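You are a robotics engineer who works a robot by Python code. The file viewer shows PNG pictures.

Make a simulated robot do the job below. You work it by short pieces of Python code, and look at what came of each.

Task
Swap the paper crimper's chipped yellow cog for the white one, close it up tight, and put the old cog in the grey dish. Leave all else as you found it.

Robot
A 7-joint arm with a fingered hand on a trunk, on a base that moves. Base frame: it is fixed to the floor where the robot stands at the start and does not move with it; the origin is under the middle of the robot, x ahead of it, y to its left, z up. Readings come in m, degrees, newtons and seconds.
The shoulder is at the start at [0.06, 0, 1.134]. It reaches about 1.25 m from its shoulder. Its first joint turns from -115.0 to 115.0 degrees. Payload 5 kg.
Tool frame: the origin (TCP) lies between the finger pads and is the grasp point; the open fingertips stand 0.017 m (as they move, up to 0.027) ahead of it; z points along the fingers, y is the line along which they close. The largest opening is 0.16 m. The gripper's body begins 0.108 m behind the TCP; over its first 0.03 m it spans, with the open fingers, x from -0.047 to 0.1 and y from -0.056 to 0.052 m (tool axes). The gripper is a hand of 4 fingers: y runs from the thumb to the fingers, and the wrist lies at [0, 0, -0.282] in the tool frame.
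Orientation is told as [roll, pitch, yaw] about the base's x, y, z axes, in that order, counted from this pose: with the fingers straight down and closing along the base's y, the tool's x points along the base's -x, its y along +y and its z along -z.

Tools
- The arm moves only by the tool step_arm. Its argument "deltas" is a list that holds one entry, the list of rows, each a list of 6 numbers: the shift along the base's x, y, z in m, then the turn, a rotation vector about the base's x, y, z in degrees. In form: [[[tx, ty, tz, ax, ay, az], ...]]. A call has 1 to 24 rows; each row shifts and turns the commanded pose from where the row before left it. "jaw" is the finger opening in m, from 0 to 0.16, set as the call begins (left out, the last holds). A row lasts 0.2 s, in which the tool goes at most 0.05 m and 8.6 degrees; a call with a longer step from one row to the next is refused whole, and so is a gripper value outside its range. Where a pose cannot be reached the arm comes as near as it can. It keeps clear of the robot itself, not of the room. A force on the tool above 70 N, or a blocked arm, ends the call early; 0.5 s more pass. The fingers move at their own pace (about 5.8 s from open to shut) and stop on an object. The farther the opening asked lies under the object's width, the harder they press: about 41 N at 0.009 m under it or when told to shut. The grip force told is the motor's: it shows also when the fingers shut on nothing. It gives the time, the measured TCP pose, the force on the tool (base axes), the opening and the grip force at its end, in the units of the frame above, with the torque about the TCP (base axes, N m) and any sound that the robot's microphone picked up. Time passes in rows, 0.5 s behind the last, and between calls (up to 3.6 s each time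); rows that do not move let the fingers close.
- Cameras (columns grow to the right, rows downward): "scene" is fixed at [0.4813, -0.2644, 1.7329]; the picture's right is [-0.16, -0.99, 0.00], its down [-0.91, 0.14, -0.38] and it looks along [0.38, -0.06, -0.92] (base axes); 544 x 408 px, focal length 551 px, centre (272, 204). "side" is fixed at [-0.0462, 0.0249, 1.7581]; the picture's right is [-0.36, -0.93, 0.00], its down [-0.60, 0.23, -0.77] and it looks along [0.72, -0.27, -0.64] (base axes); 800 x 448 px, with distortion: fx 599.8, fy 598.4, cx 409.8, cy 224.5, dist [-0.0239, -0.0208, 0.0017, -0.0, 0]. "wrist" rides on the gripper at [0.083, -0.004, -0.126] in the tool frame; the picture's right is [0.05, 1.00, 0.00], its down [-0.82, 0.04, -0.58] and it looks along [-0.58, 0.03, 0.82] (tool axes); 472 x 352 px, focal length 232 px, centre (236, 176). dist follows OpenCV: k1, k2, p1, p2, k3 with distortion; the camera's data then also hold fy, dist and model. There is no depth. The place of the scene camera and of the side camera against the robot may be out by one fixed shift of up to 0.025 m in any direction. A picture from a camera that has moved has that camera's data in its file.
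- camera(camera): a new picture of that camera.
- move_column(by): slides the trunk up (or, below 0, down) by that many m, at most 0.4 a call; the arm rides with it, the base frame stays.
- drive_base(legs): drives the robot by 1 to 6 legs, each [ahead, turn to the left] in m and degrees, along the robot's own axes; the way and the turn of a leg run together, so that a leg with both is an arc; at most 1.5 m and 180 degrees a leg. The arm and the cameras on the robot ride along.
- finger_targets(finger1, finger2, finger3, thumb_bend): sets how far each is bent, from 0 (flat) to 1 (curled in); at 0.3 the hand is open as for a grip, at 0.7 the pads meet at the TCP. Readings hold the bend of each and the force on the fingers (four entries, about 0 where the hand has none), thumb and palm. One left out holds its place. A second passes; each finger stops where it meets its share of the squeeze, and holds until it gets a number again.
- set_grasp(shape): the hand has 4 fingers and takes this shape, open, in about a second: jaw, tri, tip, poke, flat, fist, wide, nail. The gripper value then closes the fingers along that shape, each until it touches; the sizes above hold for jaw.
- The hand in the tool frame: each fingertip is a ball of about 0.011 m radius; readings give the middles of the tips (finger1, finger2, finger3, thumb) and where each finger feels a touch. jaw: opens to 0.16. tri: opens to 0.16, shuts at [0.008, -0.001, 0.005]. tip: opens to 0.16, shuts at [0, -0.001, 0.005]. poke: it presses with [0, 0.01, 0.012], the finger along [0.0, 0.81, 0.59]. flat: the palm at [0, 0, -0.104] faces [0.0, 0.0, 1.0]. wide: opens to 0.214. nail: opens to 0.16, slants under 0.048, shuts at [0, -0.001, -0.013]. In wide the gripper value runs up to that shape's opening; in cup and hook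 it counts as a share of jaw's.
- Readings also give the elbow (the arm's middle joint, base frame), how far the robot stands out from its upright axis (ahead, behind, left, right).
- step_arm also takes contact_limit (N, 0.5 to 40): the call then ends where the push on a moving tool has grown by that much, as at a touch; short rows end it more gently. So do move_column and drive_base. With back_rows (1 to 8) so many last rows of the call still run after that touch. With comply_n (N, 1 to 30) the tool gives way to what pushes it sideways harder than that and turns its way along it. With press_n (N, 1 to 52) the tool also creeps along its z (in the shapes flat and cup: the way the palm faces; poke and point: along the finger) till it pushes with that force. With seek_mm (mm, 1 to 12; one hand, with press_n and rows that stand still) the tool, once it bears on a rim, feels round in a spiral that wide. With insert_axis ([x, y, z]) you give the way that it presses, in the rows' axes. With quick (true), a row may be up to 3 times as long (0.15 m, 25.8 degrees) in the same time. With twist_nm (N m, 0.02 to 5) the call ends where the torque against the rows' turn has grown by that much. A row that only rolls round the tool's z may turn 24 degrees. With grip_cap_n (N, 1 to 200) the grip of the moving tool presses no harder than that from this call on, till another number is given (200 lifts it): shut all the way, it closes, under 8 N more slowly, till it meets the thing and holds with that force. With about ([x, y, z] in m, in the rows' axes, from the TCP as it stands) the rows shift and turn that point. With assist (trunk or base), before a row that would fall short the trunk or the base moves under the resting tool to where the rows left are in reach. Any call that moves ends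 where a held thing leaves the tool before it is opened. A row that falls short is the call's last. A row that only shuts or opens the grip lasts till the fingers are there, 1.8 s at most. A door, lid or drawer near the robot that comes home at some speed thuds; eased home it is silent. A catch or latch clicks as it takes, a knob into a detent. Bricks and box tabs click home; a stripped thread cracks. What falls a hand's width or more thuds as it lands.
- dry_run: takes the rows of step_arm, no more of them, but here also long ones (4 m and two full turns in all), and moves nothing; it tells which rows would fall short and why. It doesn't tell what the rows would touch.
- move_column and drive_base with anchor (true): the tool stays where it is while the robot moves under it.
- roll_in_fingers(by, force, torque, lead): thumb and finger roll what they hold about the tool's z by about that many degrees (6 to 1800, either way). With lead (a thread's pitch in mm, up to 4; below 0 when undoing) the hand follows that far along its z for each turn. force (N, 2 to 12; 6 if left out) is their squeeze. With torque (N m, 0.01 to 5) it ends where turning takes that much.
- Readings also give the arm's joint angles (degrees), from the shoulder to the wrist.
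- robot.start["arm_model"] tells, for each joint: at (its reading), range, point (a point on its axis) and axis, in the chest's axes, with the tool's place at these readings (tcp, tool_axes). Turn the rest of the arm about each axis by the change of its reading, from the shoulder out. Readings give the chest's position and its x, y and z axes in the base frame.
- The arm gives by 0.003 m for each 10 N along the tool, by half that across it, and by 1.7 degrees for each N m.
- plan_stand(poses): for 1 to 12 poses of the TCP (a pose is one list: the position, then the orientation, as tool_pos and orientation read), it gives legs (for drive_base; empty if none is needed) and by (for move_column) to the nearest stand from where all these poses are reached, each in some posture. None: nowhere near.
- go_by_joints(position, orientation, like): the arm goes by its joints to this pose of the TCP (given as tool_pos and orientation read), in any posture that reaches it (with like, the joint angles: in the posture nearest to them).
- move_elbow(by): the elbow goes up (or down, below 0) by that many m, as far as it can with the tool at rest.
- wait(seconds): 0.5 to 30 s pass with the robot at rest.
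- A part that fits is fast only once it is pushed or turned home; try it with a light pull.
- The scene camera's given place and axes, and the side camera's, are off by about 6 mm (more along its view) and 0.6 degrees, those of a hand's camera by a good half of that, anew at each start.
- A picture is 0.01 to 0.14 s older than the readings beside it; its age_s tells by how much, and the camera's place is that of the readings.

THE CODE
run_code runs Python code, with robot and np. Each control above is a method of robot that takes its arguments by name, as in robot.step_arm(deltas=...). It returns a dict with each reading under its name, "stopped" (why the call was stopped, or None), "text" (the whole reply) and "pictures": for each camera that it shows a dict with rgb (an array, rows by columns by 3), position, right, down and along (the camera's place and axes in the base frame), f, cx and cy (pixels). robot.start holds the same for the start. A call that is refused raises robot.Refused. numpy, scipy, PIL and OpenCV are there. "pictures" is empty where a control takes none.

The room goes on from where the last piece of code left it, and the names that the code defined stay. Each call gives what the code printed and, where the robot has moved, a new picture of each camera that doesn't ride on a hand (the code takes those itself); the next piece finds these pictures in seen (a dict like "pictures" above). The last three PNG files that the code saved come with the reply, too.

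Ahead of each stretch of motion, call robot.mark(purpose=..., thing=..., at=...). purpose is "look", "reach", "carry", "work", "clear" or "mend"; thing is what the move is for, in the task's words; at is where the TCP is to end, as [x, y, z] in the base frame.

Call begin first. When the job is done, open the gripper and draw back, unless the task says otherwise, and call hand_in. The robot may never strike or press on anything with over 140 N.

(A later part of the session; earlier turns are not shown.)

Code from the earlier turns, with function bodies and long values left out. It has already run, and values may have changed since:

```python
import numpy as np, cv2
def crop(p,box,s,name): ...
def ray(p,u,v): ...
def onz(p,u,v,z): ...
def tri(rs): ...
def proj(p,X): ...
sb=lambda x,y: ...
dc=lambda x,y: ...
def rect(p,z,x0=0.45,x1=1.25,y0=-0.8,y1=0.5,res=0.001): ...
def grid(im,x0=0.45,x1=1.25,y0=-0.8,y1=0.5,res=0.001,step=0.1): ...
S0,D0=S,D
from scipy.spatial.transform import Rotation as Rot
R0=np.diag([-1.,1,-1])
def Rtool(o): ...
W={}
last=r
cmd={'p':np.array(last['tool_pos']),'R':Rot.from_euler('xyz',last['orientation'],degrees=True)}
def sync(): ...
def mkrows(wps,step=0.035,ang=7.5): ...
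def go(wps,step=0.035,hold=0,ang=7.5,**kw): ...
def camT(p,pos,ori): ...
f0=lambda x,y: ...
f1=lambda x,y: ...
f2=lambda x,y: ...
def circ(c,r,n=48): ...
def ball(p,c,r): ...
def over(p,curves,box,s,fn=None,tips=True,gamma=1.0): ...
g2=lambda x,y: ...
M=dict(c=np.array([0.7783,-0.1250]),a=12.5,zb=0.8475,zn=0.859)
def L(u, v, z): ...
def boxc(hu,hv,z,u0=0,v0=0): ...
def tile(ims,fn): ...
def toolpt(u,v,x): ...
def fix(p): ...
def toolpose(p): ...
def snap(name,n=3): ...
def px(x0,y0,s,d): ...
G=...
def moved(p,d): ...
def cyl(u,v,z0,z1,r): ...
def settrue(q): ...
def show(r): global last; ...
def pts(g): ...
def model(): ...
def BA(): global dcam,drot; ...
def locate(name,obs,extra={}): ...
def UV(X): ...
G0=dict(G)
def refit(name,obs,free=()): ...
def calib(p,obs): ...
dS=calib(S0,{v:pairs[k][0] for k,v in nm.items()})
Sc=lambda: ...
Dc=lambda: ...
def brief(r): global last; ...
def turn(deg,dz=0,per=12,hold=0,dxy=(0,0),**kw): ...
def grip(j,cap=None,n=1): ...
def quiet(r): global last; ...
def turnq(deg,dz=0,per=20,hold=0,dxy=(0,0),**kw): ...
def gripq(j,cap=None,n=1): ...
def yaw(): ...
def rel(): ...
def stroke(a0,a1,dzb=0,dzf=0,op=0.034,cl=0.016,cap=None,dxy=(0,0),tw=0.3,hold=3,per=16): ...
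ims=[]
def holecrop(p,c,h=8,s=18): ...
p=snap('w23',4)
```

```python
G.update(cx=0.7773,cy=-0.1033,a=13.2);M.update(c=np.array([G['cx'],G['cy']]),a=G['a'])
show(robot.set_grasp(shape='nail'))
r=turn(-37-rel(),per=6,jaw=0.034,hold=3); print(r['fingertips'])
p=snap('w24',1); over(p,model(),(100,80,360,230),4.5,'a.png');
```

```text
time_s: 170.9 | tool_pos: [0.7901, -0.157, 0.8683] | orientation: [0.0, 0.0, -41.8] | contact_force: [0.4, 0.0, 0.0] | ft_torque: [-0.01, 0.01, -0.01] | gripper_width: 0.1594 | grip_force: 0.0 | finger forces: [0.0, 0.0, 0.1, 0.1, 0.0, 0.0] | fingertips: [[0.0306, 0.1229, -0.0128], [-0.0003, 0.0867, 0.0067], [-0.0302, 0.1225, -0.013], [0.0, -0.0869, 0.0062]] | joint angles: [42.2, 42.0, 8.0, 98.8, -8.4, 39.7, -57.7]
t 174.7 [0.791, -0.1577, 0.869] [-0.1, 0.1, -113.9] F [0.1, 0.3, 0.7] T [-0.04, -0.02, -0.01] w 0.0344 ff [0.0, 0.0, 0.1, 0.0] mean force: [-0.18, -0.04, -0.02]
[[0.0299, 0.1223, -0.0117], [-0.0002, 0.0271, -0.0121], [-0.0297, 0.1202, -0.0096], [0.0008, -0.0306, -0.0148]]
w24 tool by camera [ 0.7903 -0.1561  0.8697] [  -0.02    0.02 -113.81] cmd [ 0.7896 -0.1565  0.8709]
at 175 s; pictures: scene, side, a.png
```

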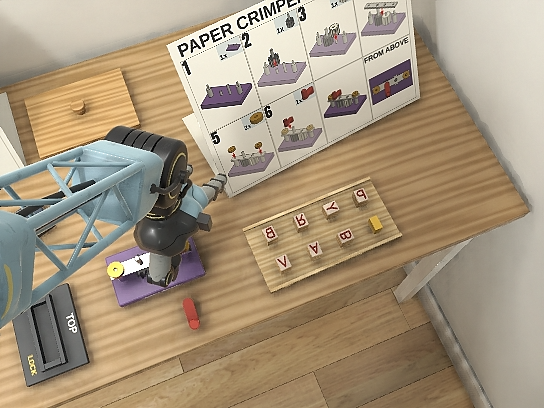

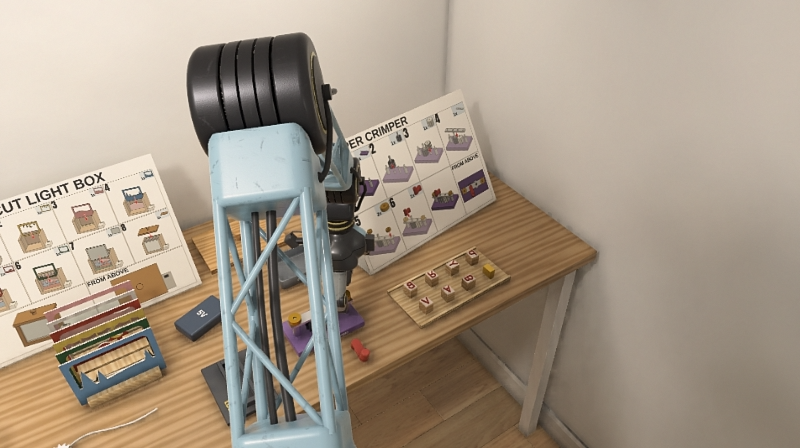

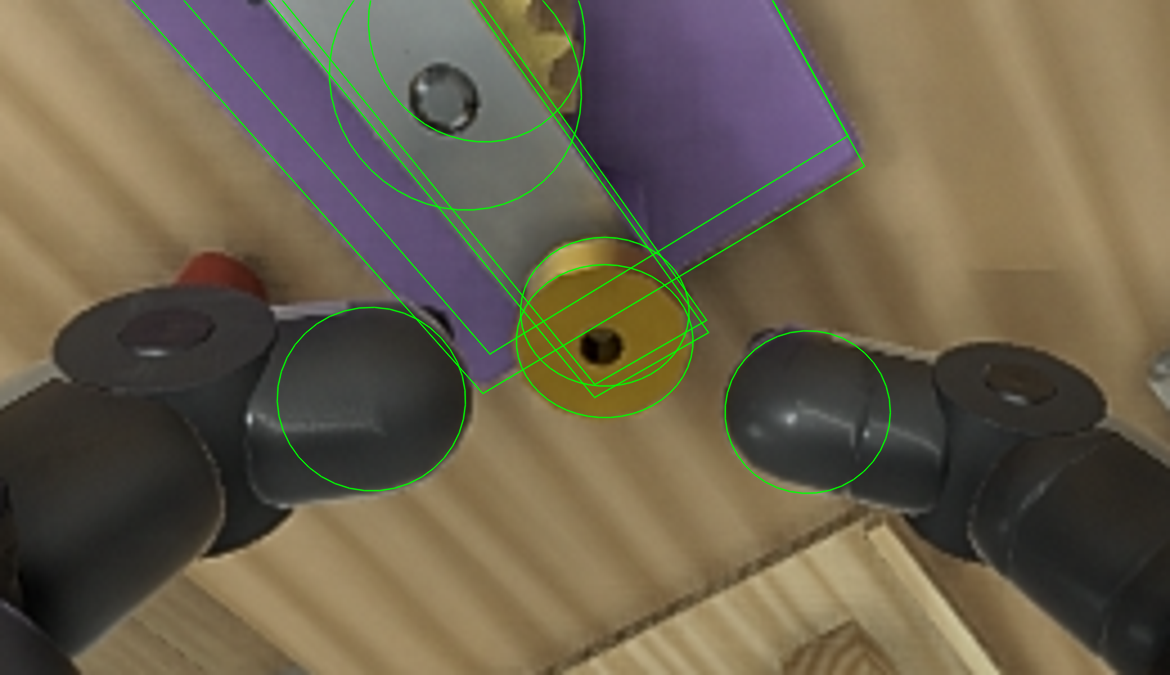

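```python
zN=G['zn']+0.0022
q=locate('w24',px(100,80,4.5,dict(n=(601,346),h=(443,98))),extra=dict(n=L(-G['un'],0,zN)))
nR=L(-G['un'],0,0.856)
robot.mark(purpose="work",thing="right thumb nut",at=list(nR))
r=go([(nR+[0,0,0.005],G['a']-90-67),(nR,None,0.002)],step=0.004,contact_limit=3)
r=grip(0.022,200); print(r['fingertips'],r['grip_force'])
p=snap('w25',1); over(p,model(),(50,20,400,230),3.5,'a.png');
```

```text
true tool [ 0.7905 -0.1574  0.8696] uvz [-0.0556  0.0005  0.8696] shift [ 0.0002 -0.0011 -0.0001] cost 2.2
time_s: 176.5 | tool_pos: [0.7911, -0.1562, 0.855] | orientation: [0.0, 0.0, -143.9] | contact_force: [0.7, 0.4, 0.2] | ft_torque: [0.0, 0.01, 0.03] | gripper_width: 0.0342 | grip_force: 0.1 | finger forces: [0.0, 0.1, 0.1, 0.0, 0.0, 0.0] | fingertips: [[0.0299, 0.1223, -0.0117], [-0.0002, 0.0271, -0.0121], [-0.0301, 0.1248, -0.0158], [-0.0002, -0.0305, -0.0142]] | joint angles: [24.0, 44.1, -16.9, 98.7, 18.4, 40.0, 23.6] | joints allow a turn about the tool's z of: [180.0, -260.0]
t 177.8 [0.7915, -0.1572, 0.8565] [-0.1, 0.0, -143.9] F [2.3, -1.2, 0.5] T [-0.01, 0.06, 0.01] w 0.0212 ff [0.0, 9.8, 0.1, 7.6] mean force: [1.02, -0.94, 0.22] touch: [-, [-0.0011, 0.0128, -0.0123], -, [-0.0013, -0.0137, -0.0122]]
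[[0.03, 0.1098, -0.0025], [0.0009, 0.0206, -0.0124], [-0.0299, 0.11, -0.004], [0.0, -0.0237, -0.0154]] 6.0
w25 tool by camera [ 0.7917 -0.155   0.8564] [  -0.06   -0.02 -143.79] cmd [ 0.7898 -0.1566  0.856 ]
at 178 s; pictures: scene, side, a.png
```

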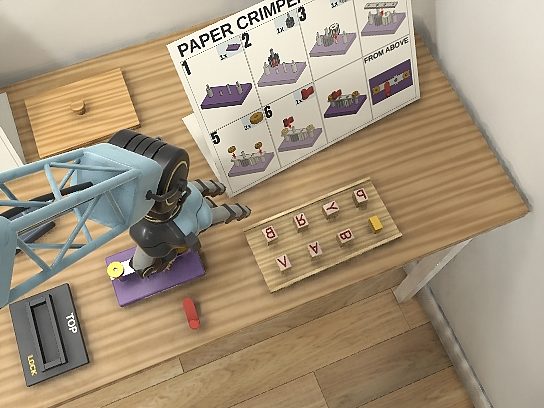

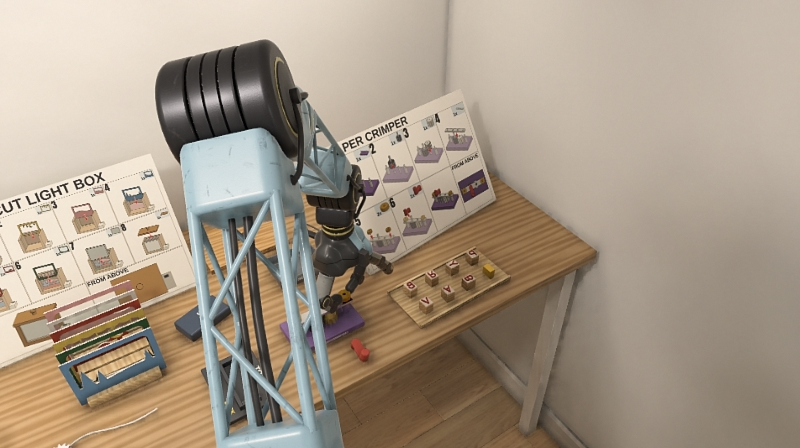

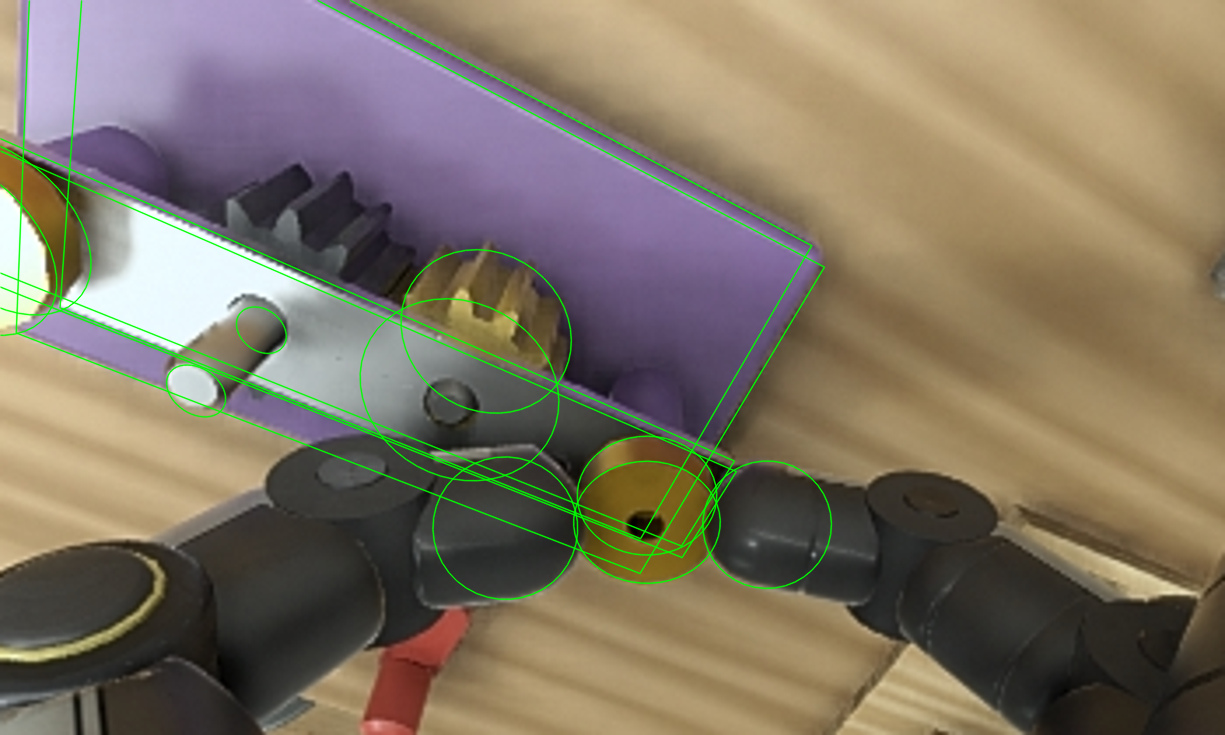

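```python
def zpos(p): return toolpose(p)[0]
settrue(p)
r=turn(52-rel(),dz=0.003,per=16,twist_nm=0.3,hold=3,dxy=(-0.0007,0))
p=snap('s',1); ims=[over(p,[],(205,135,265,195),7,tips=False)]
tile(ims,'b.png'); over(p,model(),(50,20,400,230),3.5,'a.png');
```

```text
t 180.6 [0.7895, -0.1557, 0.858] [-0.2, 0.1, -24.8] F [0.0, 1.3, 0.1] T [-0.01, 0.02, 0.01] w 0.022 ff [0.0, 1.1, 0.1, 0.5] mean force: [0.01, 0.23, 0.33] touch: [-, [-0.0012, 0.0112, -0.0094], -, [0.0011, -0.0147, -0.0091]]
s tool by camera [ 0.7902 -0.1546  0.8601] [ -0.21   0.08 -24.78] cmd [ 0.791  -0.155   0.8594]
at 181 s; pictures: scene, side, b.png, a.png
```

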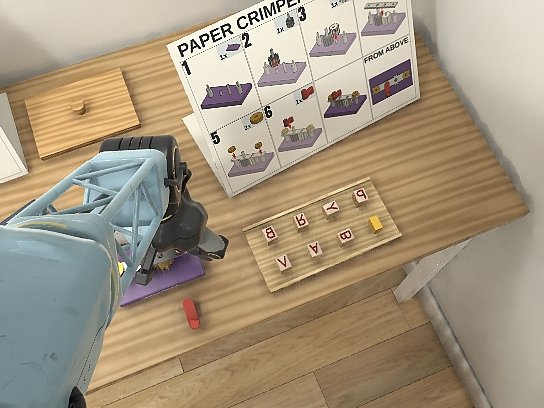

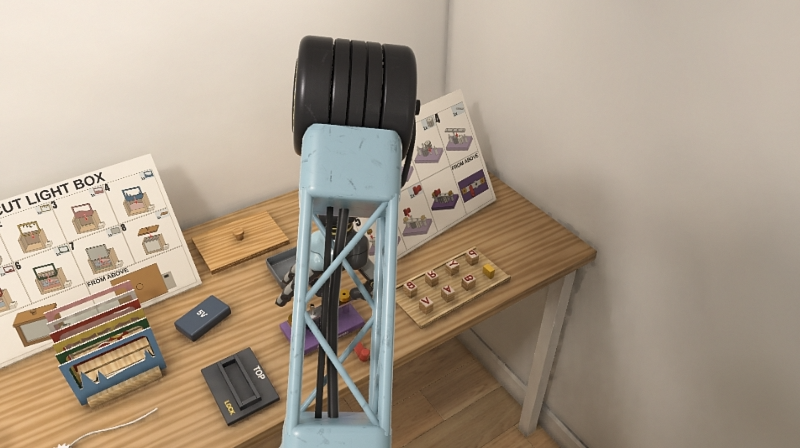

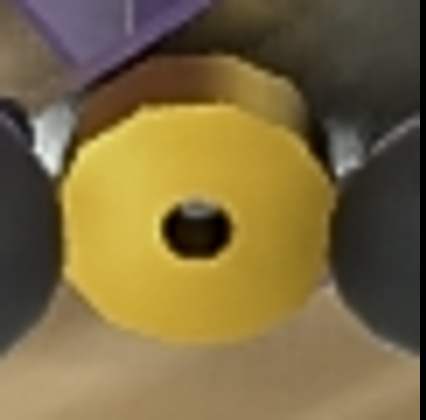

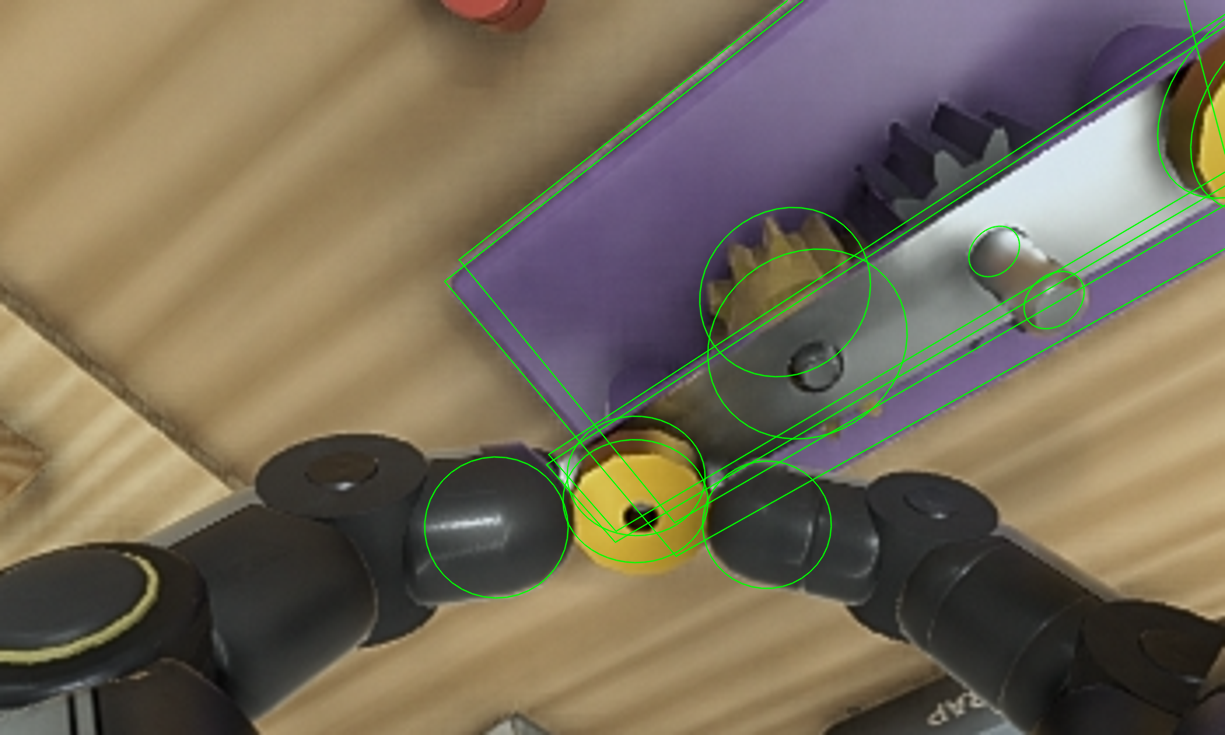

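```python
def here():
    p=fix(robot.camera(camera='wrist')['pictures']['wrist']); t,R=toolpose(p)
    cmd['p']=0.5*(t+np.array(last['tool_pos'])+[0,0.001,0.001]); cmd['R']=Rot.from_matrix(R@R0)
def goq(wps,step=0.035,hold=0,ang=7.5,**kw):
    rows,p,R=mkrows(wps,step,ang); rows+=[[0.]*6]*hold
    r=robot.step_arm(deltas=[rows],**kw); quiet(r)
    if r['stopped']: sync()
    else: cmd['p']=p;cmd['R']=R
    return r
def stroke(c,a0,a1,dzf=0,op=0.033,cl=0.014,cap=8,tw=0.3,hold=0,per=16):
    gripq(op); here(); d=np.array(c)-cmd['p']
    d[:2]*=0.6
    r=turnq(a0-rel(),dz=d[2],dxy=d[:2])
    if r['stopped']: return r
    gripq(cl,cap)
    return turn(a1-a0,dz=dzf,per=per,twist_nm=tw,hold=hold)
def pull(h=0.012,lim=3):
    here(); r=goq([(cmd['p']+[0,0,h],None)],step=0.002,contact_limit=lim); brief(r); return r
z=0.856
for i in range(2):
    r=stroke(L(-G['un'],0,z),-68,52,dzf=0.0004); z+=0.0004
    if r['stopped'] or np.linalg.norm(r['contact_force'][:2])>6 or 'heard' in r['text']: break
else: r=pull()
p=snap('s',1); over(p,model(),(50,20,400,230),3.5,'a.png'); over(p,[],(195,110,305,200),7,'b.png',tips=False);
```

```text
t 187.8 [0.789, -0.156, 0.8546] [0.0, 0.0, -24.7] F [2.7, 0.4, 1.4] T [-0.01, 0.0, 0.03] w 0.0199 ff [0.0, 7.1, 0.0, 4.9] touch: [-, [-0.0002, 0.0118, -0.0119], -, [0.0003, -0.0131, -0.0124]]
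t 194.9 [0.7892, -0.157, 0.8554] [0.1, 0.2, -24.7] F [3.7, 0.6, 0.3] T [-0.01, 0.02, 0.01] w 0.0201 ff [0.0, 7.7, 0.0, 6.0] touch: [-, [-0.0004, 0.0122, -0.0119], -, [0.0004, -0.0127, -0.0131]]
t 196.4 [0.7891, -0.1555, 0.8621] [0.0, 0.0, -24.8] F [1.4, 1.5, 2.1] T [-0.05, 0.05, -0.01] w 0.0186 ff [0.1, 7.2, 0.1, 6.2] touch: [-, [-0.0023, 0.011, -0.0059], -, [0.001, -0.0135, -0.0035]] stopped in row 5: the force on the tool changed by as much as was asked; the commanded pose now lies on the row's line, as far along as the tool got
t 196.4 [0.7891, -0.1555, 0.8621] [0.0, 0.0, -24.8] F [1.4, 1.5, 2.1] T [-0.05, 0.05, -0.01] w 0.0186 ff [0.1, 7.2, 0.1, 6.2] touch: [-, [-0.0023, 0.011, -0.0059], -, [0.001, -0.0135, -0.0035]] stopped in row 5: the force on the tool changed by as much as was asked; the commanded pose now lies on the row's line, as far along as the tool got
s tool by camera [ 0.7878 -0.1556  0.8627] [  0.01   0.09 -24.77] cmd [ 0.7891 -0.1555  0.8621]
at 196 s; pictures: scene, side, a.png, b.png
```

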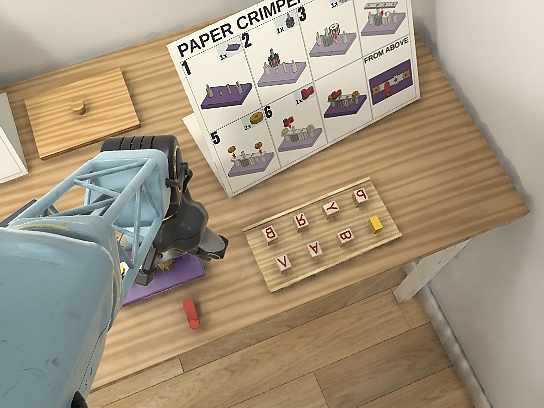

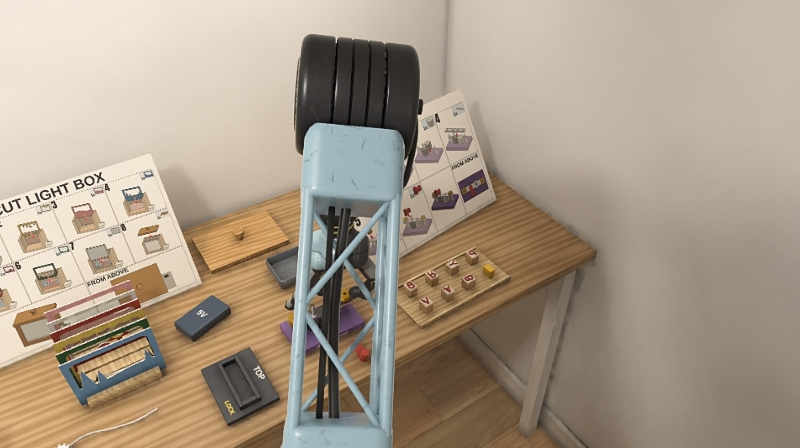

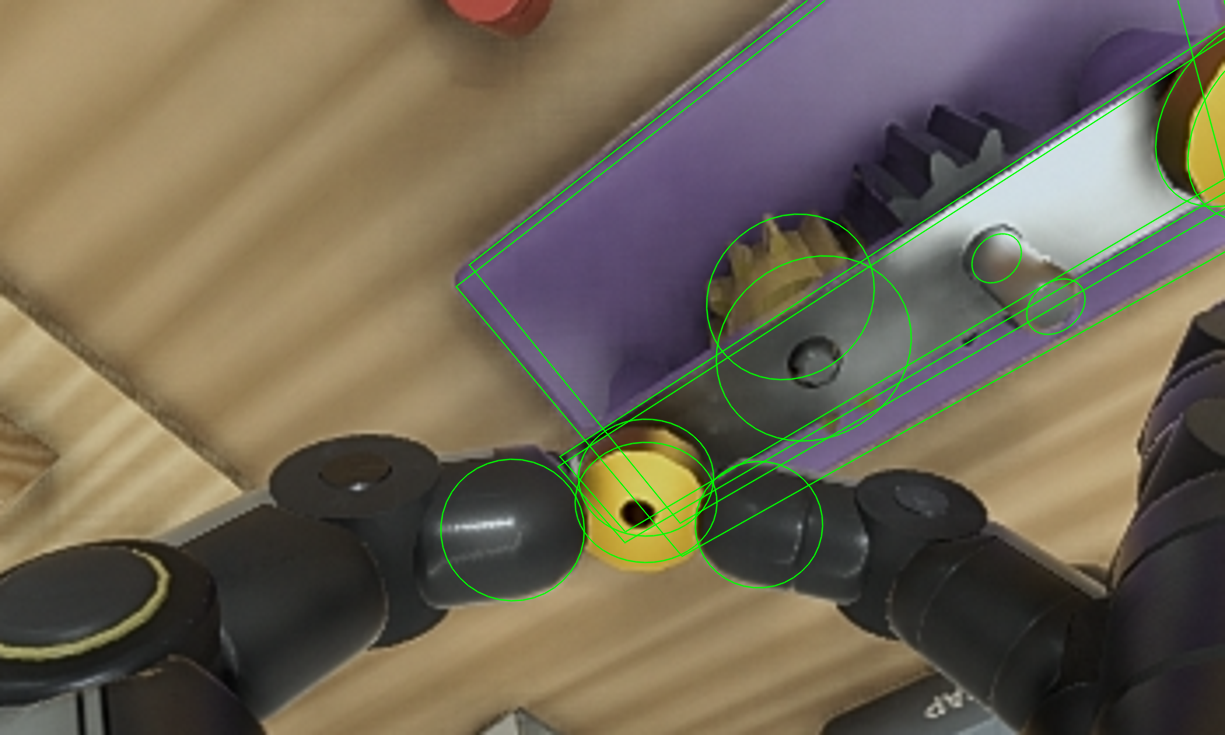

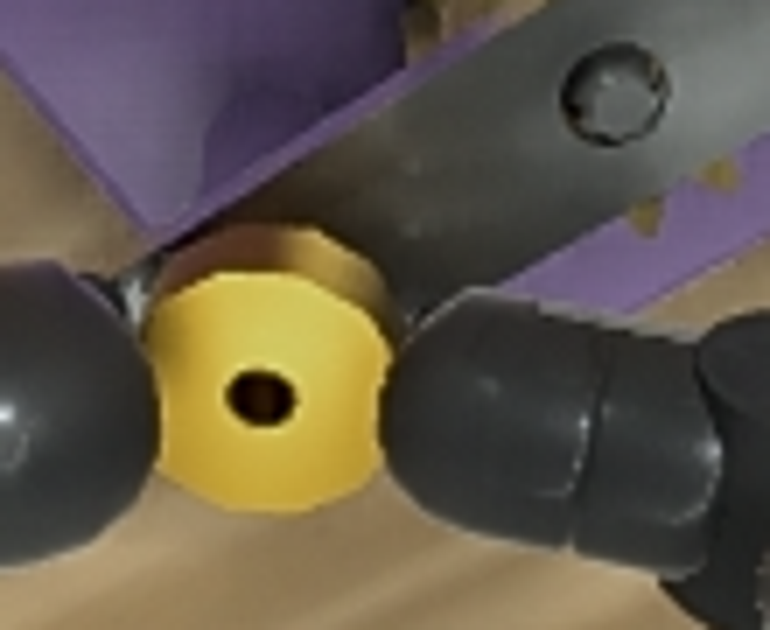

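```python
from scipy.ndimage import map_coordinates, gaussian_filter
from scipy.optimize import minimize
def samp(img,uv): return map_coordinates(img,[uv[1]-0.5,uv[0]-0.5],order=1,mode='nearest')
def ringfit(p,X,rin,rout,rng=7,ch=None):
    # image shift at which a ring of radius rin is darkest against the ring rout
    g=np.log(p['rgb'].astype(float).mean(2)+25) if ch is None else ch
    g=gaussian_filter(g,0.5)
    a=proj(p,circ(X,rin,40)[:-1]);b=proj(p,circ(X,rout,40)[:-1])
    f=lambda d:(samp(g,a+d[:,None])-samp(g,b+d[:,None])).mean()
    c=min(((f(np.array([x,y])),x,y) for x in np.arange(-rng,rng+.1,0.5) for y in np.arange(-rng,rng+.1,0.5)))
    s=minimize(f,c[1:],method='Nelder-Mead',options=dict(xatol=0.01,initial_simplex=np.array(c[1:])+np.array([[0,0],[.4,0],[0,.4]])))
    return proj(p,X)+s.x,s.fun
def nutrise(p,side,guess=0.003,v=False):
    h,_=ringfit(p,L(-G['up'],0,G['zb']),0.0045,0.0058)
    n,_=ringfit(p,L(side*G['un'],0,G['zn']+guess),0.0025,0.004,rng=9)
    sh=L(-G['up'],0,G['zb'])-onz(p,*h,G['zb'])
    o,d=ray(p,*n);o=o+sh;c=L(side*G['un'],0,0)
    t=((c-o)[:2]@d[:2])/(d[:2]@d[:2]);X=o+t*d
    if v: print('h',h,'n',n,'shift',sh,'miss',(X-c)[:2])
    return X[2]-G['zn']
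for k in ['w10','w11','w19','w20','w21','w22','s2','s3','s0','s1','w23','w24','w25','s']:
    if k in('w10','w11'): Ms=dict(M); M.update(c=np.array([G0['cx'],G0['cy']]),a=G0['a'])
    print(k,round(1000*nutrise(W[k],-1,v=True),2))
    if k in('w10','w11'): M.update(Ms)
```

```text
h [233.4303  76.6192] n [231.1535 131.5956] shift [ 0.001  -0.0007  0.    ] miss [0.0001 0.    ]
w10 -0.45
h [240.0742  92.0299] n [236.3749 156.8591] shift [-0.      0.0006  0.    ] miss [-0. -0.]
w11 0.12
h [204.1021  91.0099] n [235.0411 141.0618] shift [-0.0009 -0.0001  0.    ] miss [ 0.0006 -0.0002]
w19 0.38
h [201.3288 105.5812] n [235.0684 159.5494] shift [-0.0005 -0.0003  0.    ] miss [ 0.0003 -0.0001]
w20 -0.14
h [200.7726 105.9629] n [234.8222 160.0342] shift [-0.0005 -0.0004  0.    ] miss [ 0.0004 -0.0002]
w21 -0.18
h [270.966  107.7768] n [233.1153 159.2412] shift [-0.0019  0.      0.    ] miss [0.0002 0.0002]
w22 1.34
h [275.3455 108.7194] n [234.1584 158.2628] shift [-0.0011 -0.0008  0.    ] miss [0.0001 0.0001]
s2 2.37
h [275.3416 109.1746] n [234.0788 158.9249] shift [ 0.     -0.0002  0.    ] miss [0.     0.0001]
s3 2.43
h [271.6824 106.2067] n [234.1594 159.4281] shift [0.0012 0.0001 0.    ] miss [0. 0.]
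s0 2.78
h [271.6249 106.4977] n [234.1763 159.9912] shift [0.0001 0.     0.    ] miss [0. 0.]
s1 2.99
h [271.3279 104.8276] n [234.2378 157.836 ] shift [0.0004 0.0001 0.    ] miss [0. 0.]
w23 3.11
h [198.5599 102.237 ] n [233.7399 157.1071] shift [ 0.0006 -0.001   0.    ] miss [ 0.0005 -0.0002]
w24 2.0
h [178.7459 135.7428] n [234.5193 170.2283] shift [-0.0005 -0.0009  0.    ] miss [ 0.0002 -0.0002]
w25 1.7
h [282.9976 123.9135] n [232.3838 166.8758] shift [0.0008 0.0003 0.    ] miss [-0.0003 -0.0007]
s 4.1
at 196 s; pictures: none, as the robot has not moved
```

```python
exp=0.0041; z=0.8562
for i in range(6):
    r=stroke(L(-G['un'],0,z)+[0.0006,0,0],-68,52,dzf=0.003,cap=9); z+=0.00033; exp+=0.00033
    p=fix(robot.camera(camera='wrist')['pictures']['wrist']); m=nutrise(p,-1,exp); print('   rise',round(m*1000,2),'exp',round(exp*1000,2))
    if r['stopped'] or np.linalg.norm(r['contact_force'][:2])>6 or 'heard' in r['text'] or abs(m-exp)>0.0009: break
p=snap('s',1); over(p,model(),(50,20,400,230),3.5,'a.png'); over(p,[],(195,110,305,200),7,'b.png',tips=False);
```

```text
t 203.6 [0.7913, -0.1567, 0.8585] [-0.1, 0.0, -24.5] F [-0.2, 0.0, -0.8] T [-0.03, -0.01, 0.0] w 0.0199 ff [0.0, 7.3, 0.1, 7.0] touch: [-, [0.0003, 0.0107, -0.0124], -, [0.0002, -0.0146, -0.0128]]
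   rise 4.37 exp 4.43
t 210.5 [0.7888, -0.1576, 0.8577] [0.0, 0.2, -24.3] F [2.4, 0.6, -1.1] T [0.0, -0.02, 0.01] w 0.0202 ff [0.0, 7.8, 0.1, 5.9] touch: [-, [-0.0001, 0.0113, -0.0119], -, [-0.0004, -0.0136, -0.0141]]
   rise 5.89 exp 4.76
s tool by camera [ 0.7872 -0.1575  0.8582] [ -0.03   0.14 -24.36] cmd [ 0.7906 -0.1568  0.8595]
at 211 s; pictures: scene, side, a.png, b.png
```

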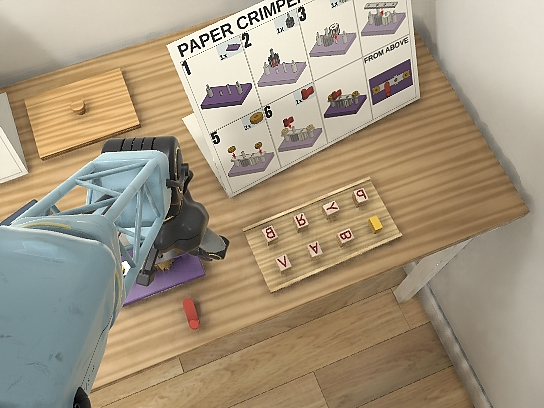

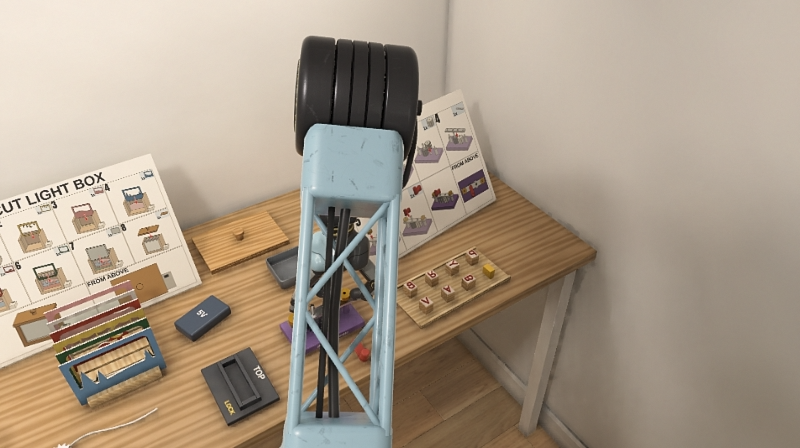

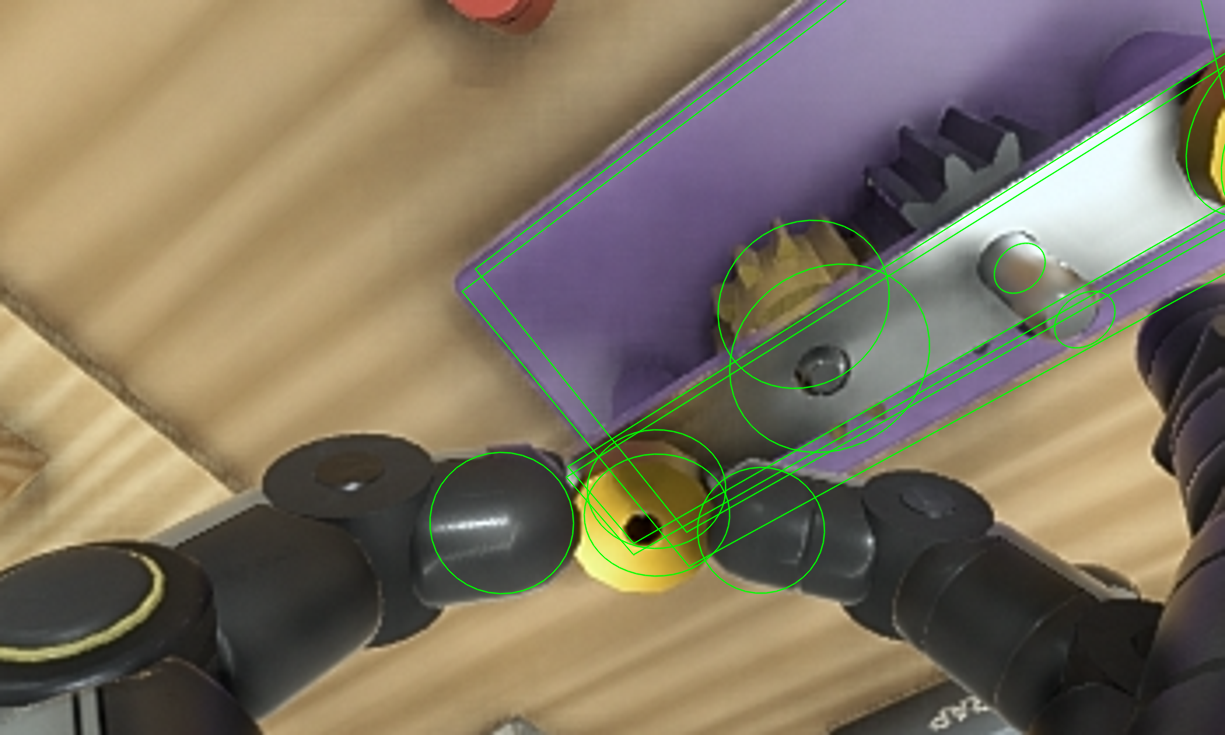

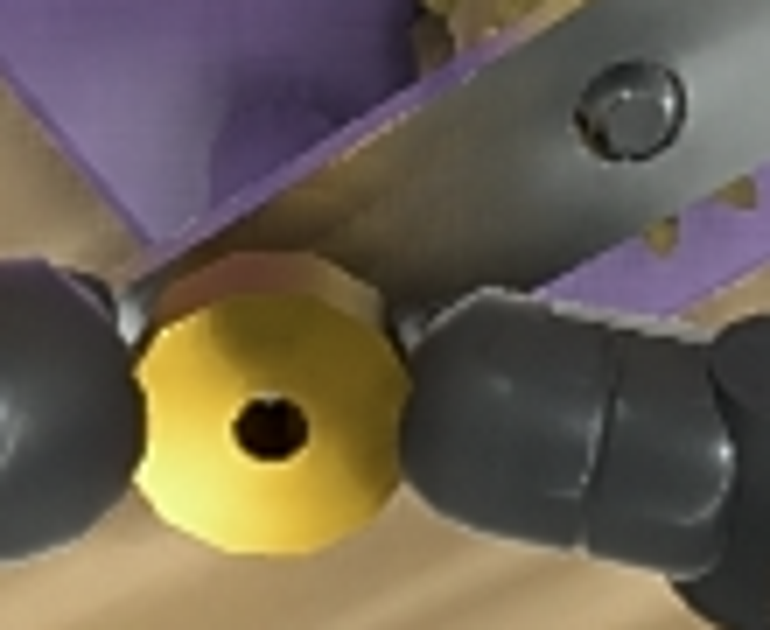

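```python
here()
r=go([(cmd['p']+[0.0015,0.0003,0.002],None),(cmd['p']+[0.0015,0.0003,0.014],None)],step=0.002,contact_limit=4)
p=snap('w26',1); over(p,model(),(50,20,400,230),3.5,'a.png'); over(p,[],(195,100,305,200),7,'b.png',tips=False);
```

```text
time_s: 212.6 | tool_pos: [0.791, -0.1569, 0.8725] | orientation: [-0.1, 0.0, -24.5] | contact_force: [-0.3, 0.3, -0.6] | ft_torque: [0.02, -0.01, -0.01] | gripper_width: 0.0202 | grip_force: 9.3 | finger forces: [0.0, 7.1, 0.0, 0.1, 7.1, 0.0] | fingertips: [[0.0306, 0.0956, 0.0043], [-0.0009, 0.0199, -0.0115], [-0.0295, 0.0967, 0.0057], [0.0, -0.0245, -0.0139]] | touch: [-, [-0.0004, 0.0118, -0.0125], -, [-0.0001, -0.0139, -0.014]] | joint angles: [45.6, 42.1, 12.8, 98.5, -13.3, 40.9, -71.0] | joints allow a turn about the tool's z of: [300.0, -140.0]
w26 tool by camera [ 0.7904 -0.1552  0.874 ] [ -0.     0.02 -24.49] cmd [ 0.7895 -0.1568  0.8724]
at 213 s; pictures: scene, side, a.png, b.png
```

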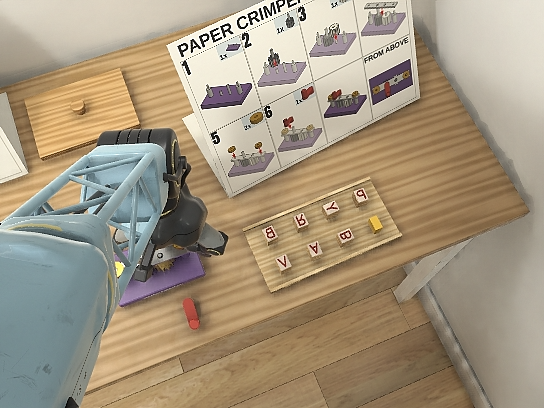

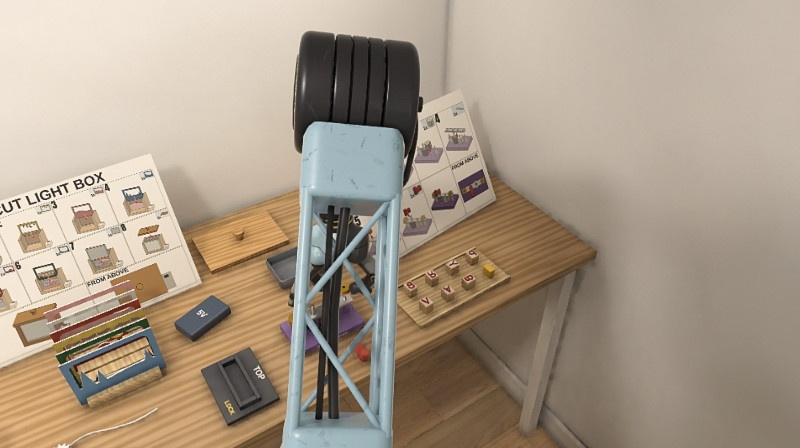

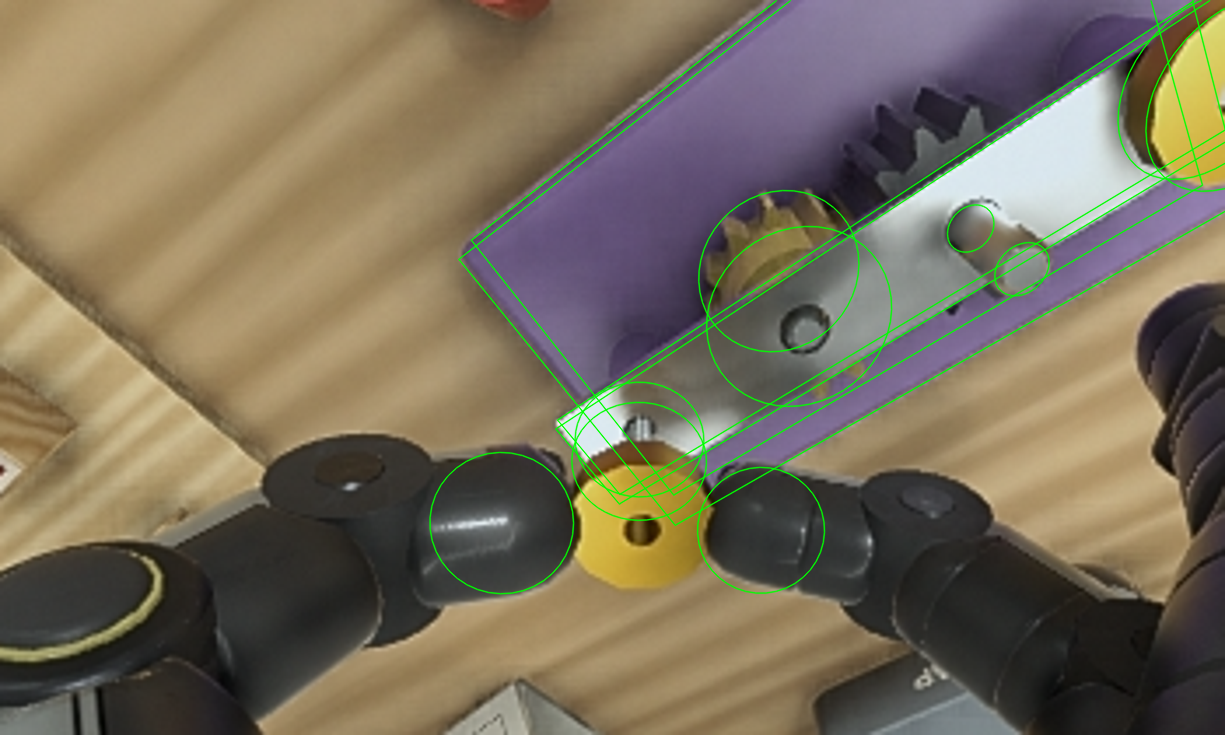

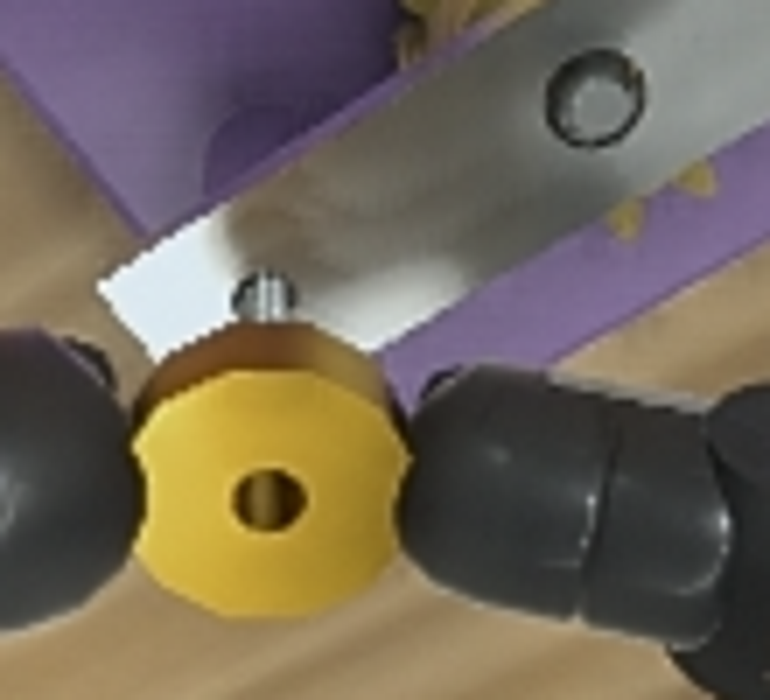

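```python
ZT=0.801
S=moved(S0,dS)
for uv in [(50,407),(300,310)]: print('edge',UV(onz(S,*uv,ZT)))
for uv in [(130,0),(262,420)]: print('edge w10',UV(onz(W['w10'],uv[0]/2.5,uv[1]/2.5,ZT)))
for uv in [(89,362),(68,283),(27,386)]: print('TOP',UV(onz(S,*uv,ZT+0.004)))
print('crank hub',UV(onz(W['w10'],345/2.5,130/2.5,0.817)), 'knob',UV(onz(W['w10'],201/2.5,125/2.5,0.83)))
over(Sc(),[circ(L(0.04,-0.12,ZT),0.013),circ(L(0.10,-0.12,ZT),0.013),boxc(0.068,0.011,ZT,0.07,-0.12)],(0,200,280,408),4,'a.png');
over(S,[circ(L(0.04,-0.12,ZT),0.013),circ(L(0.10,-0.12,ZT),0.013),boxc(0.068,0.011,ZT,0.07,-0.12),boxc(0.075,0.045,ZT)],(0,200,280,408),4,'a.png');
```

```text
edge [ 0.2221 -0.1542  0.801 ]
edge [-0.2013 -0.159   0.801 ]
edge w10 [ 0.0006 -0.1486  0.801 ]
edge w10 [-0.1596 -0.1491  0.801 ]
TOP [ 0.1469 -0.1111  0.805 ]
TOP [0.1472 0.0286 0.805 ]
TOP [ 0.2475 -0.1106  0.805 ]
crank hub [-0.03   -0.0814  0.817 ] knob [-0.0293 -0.1208  0.83  ]
at 213 s; pictures: a.png
```

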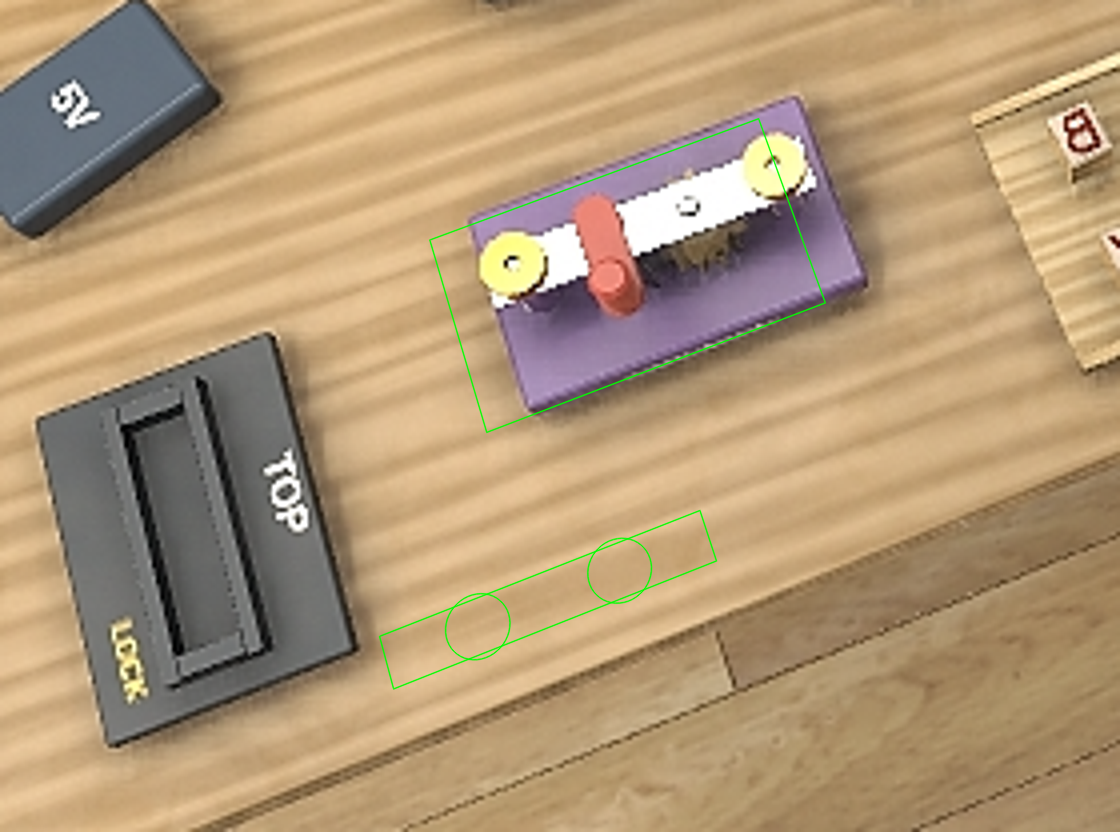

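```python
spotA=L(0.04,-0.113,0.803); spotB=L(0.10,-0.113,0.803)
robot.mark(purpose="carry",thing="right thumb nut",at=list(spotA))
here()
r=go([(L(-G['un'],-0.004,0.906),-24,0.02),(L(0.01,-0.08,0.90),35),(spotA+[0,0,0.05],70),(spotA+[0,0,0.012],70,0.015)],ang=8)
p=snap('w27',1); over(p,model(),(0,0,472,300),2.7,'a.png');
```

```text
time_s: 216.6 | tool_pos: [0.6579, -0.0904, 0.813] | orientation: [0.2, -0.1, 69.6] | contact_force: [0.8, -0.8, -0.5] | ft_torque: [0.0, -0.01, -0.02] | gripper_width: 0.02 | grip_force: 9.1 | finger forces: [0.0, 7.1, 0.0, 0.0, 7.0, 0.0] | fingertips: [[0.0306, 0.0956, 0.0043], [-0.0009, 0.0199, -0.0115], [-0.0295, 0.0967, 0.0057], [0.0, -0.0245, -0.0139]] | touch: [-, [-0.0001, 0.0121, -0.0124], -, [-0.0001, -0.0137, -0.0143]] | joint angles: [57.4, 41.1, 28.7, 121.2, -42.0, 28.0, -135.7] | joints allow a turn about the tool's z of: [360.0, -60.0]
w27 tool by camera [ 0.6579 -0.091   0.8138] [ 0.06 -0.13 69.83] cmd [ 0.6582 -0.0902  0.815 ]
at 217 s; pictures: scene, side, a.png
```

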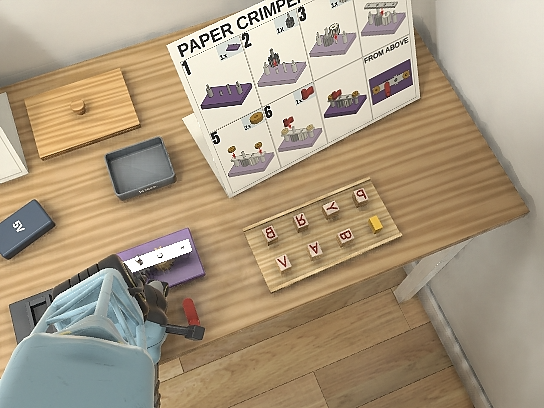

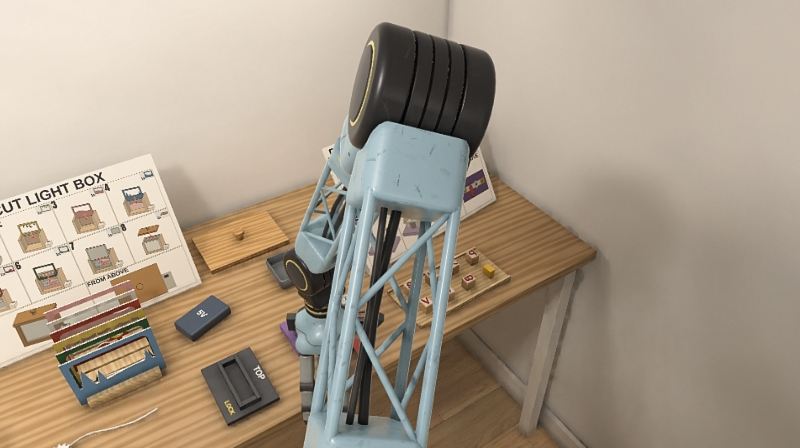

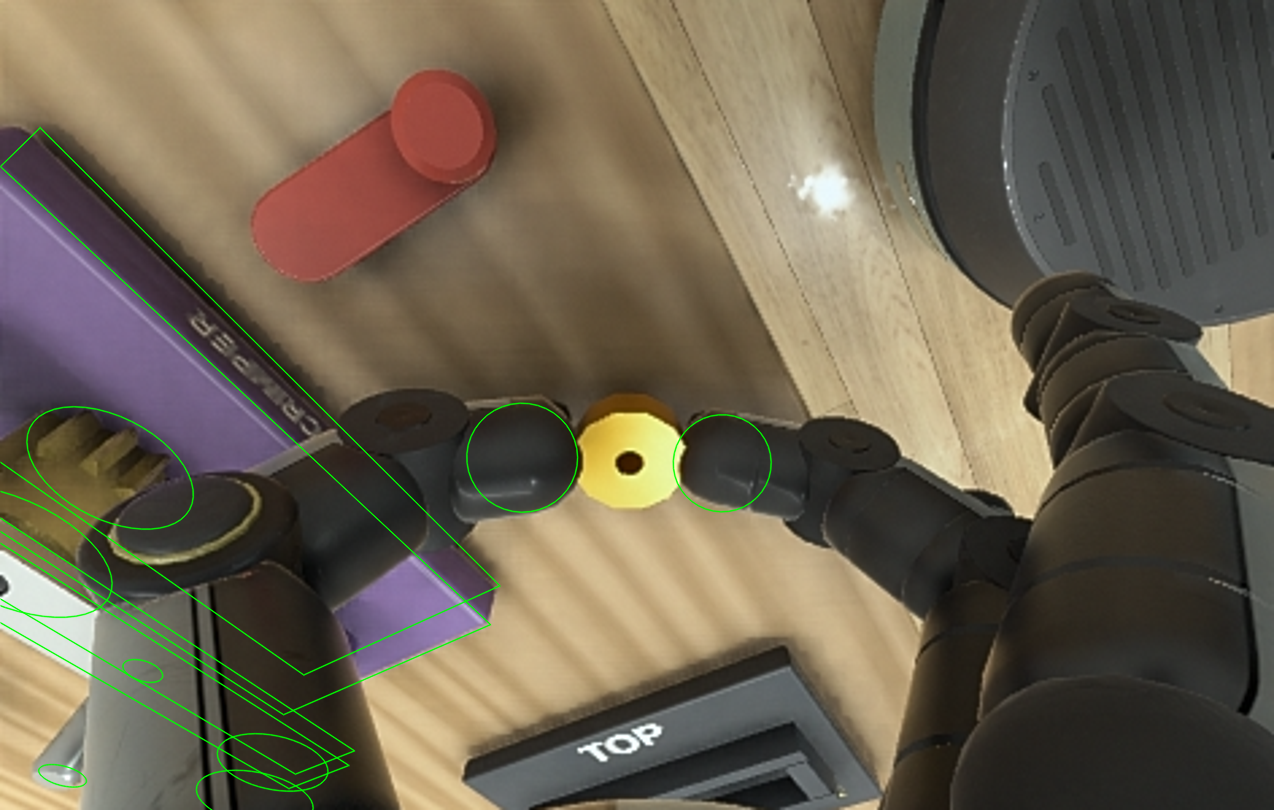

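```python
here()
r=go([(cmd['p']+[0,0,-0.02],None)],step=0.002,contact_limit=2.5)
p=snap('w28',1); a=over(p,[],(165,125,305,205),4.5,tips=False)
robot.mark(purpose="clear",thing="right thumb nut",at=list(spotA+[0,0,0.06]))
grip(0.034); print(last['fingertips'])
p=snap('w29',2); tile([a,over(p,[],(165,125,305,205),4.5,tips=False)],'a.png')
```

```text
time_s: 219.0 | tool_pos: [0.658, -0.092, 0.7987] | orientation: [0.2, 0.0, 69.6] | contact_force: [0.0, 0.7, 0.8] | ft_torque: [-0.03, 0.0, 0.0] | gripper_width: 0.0206 | grip_force: 9.2 | finger forces: [0.0, 8.1, 0.0, 0.0, 8.2, 0.0] | fingertips: [[0.0306, 0.0956, 0.0043], [-0.0006, 0.0191, -0.0118], [-0.0295, 0.0967, 0.0057], [0.0006, -0.0235, -0.0152]] | touch: [-, [0.0006, 0.0117, -0.0114], -, [0.0011, -0.0156, -0.0152]] | joint angles: [56.3, 42.4, 27.3, 120.8, -43.2, 26.8, -134.8] | joints allow a turn about the tool's z of: [360.0, -60.0] | stopped in row 9: the force on the tool changed by as much as was asked; the commanded pose now lies on the row's line, as far along as the tool got
w28 tool by camera [ 0.659  -0.0913  0.7987] [ 0.09 -0.1  69.7 ] cmd [ 0.658  -0.092   0.7987]
t 220.7 [0.658, -0.092, 0.7989] [0.2, 0.0, 69.6] F [-0.4, -0.2, 1.0] T [0.01, -0.02, 0.02] w 0.0362 ff [0.1, 0.1, 0.0, 0.2] mean force: [0.31, -0.06, 1.73]
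[[0.0298, 0.122, -0.0128], [0.0007, 0.0272, -0.013], [-0.0306, 0.1235, -0.0138], [-0.0005, -0.0288, -0.0135]]
w29 tool by camera [ 0.6591 -0.0913  0.7989] [ 0.08 -0.09 69.7 ] cmd [ 0.658  -0.092   0.7987]
at 221 s; pictures: scene, side, a.png
```

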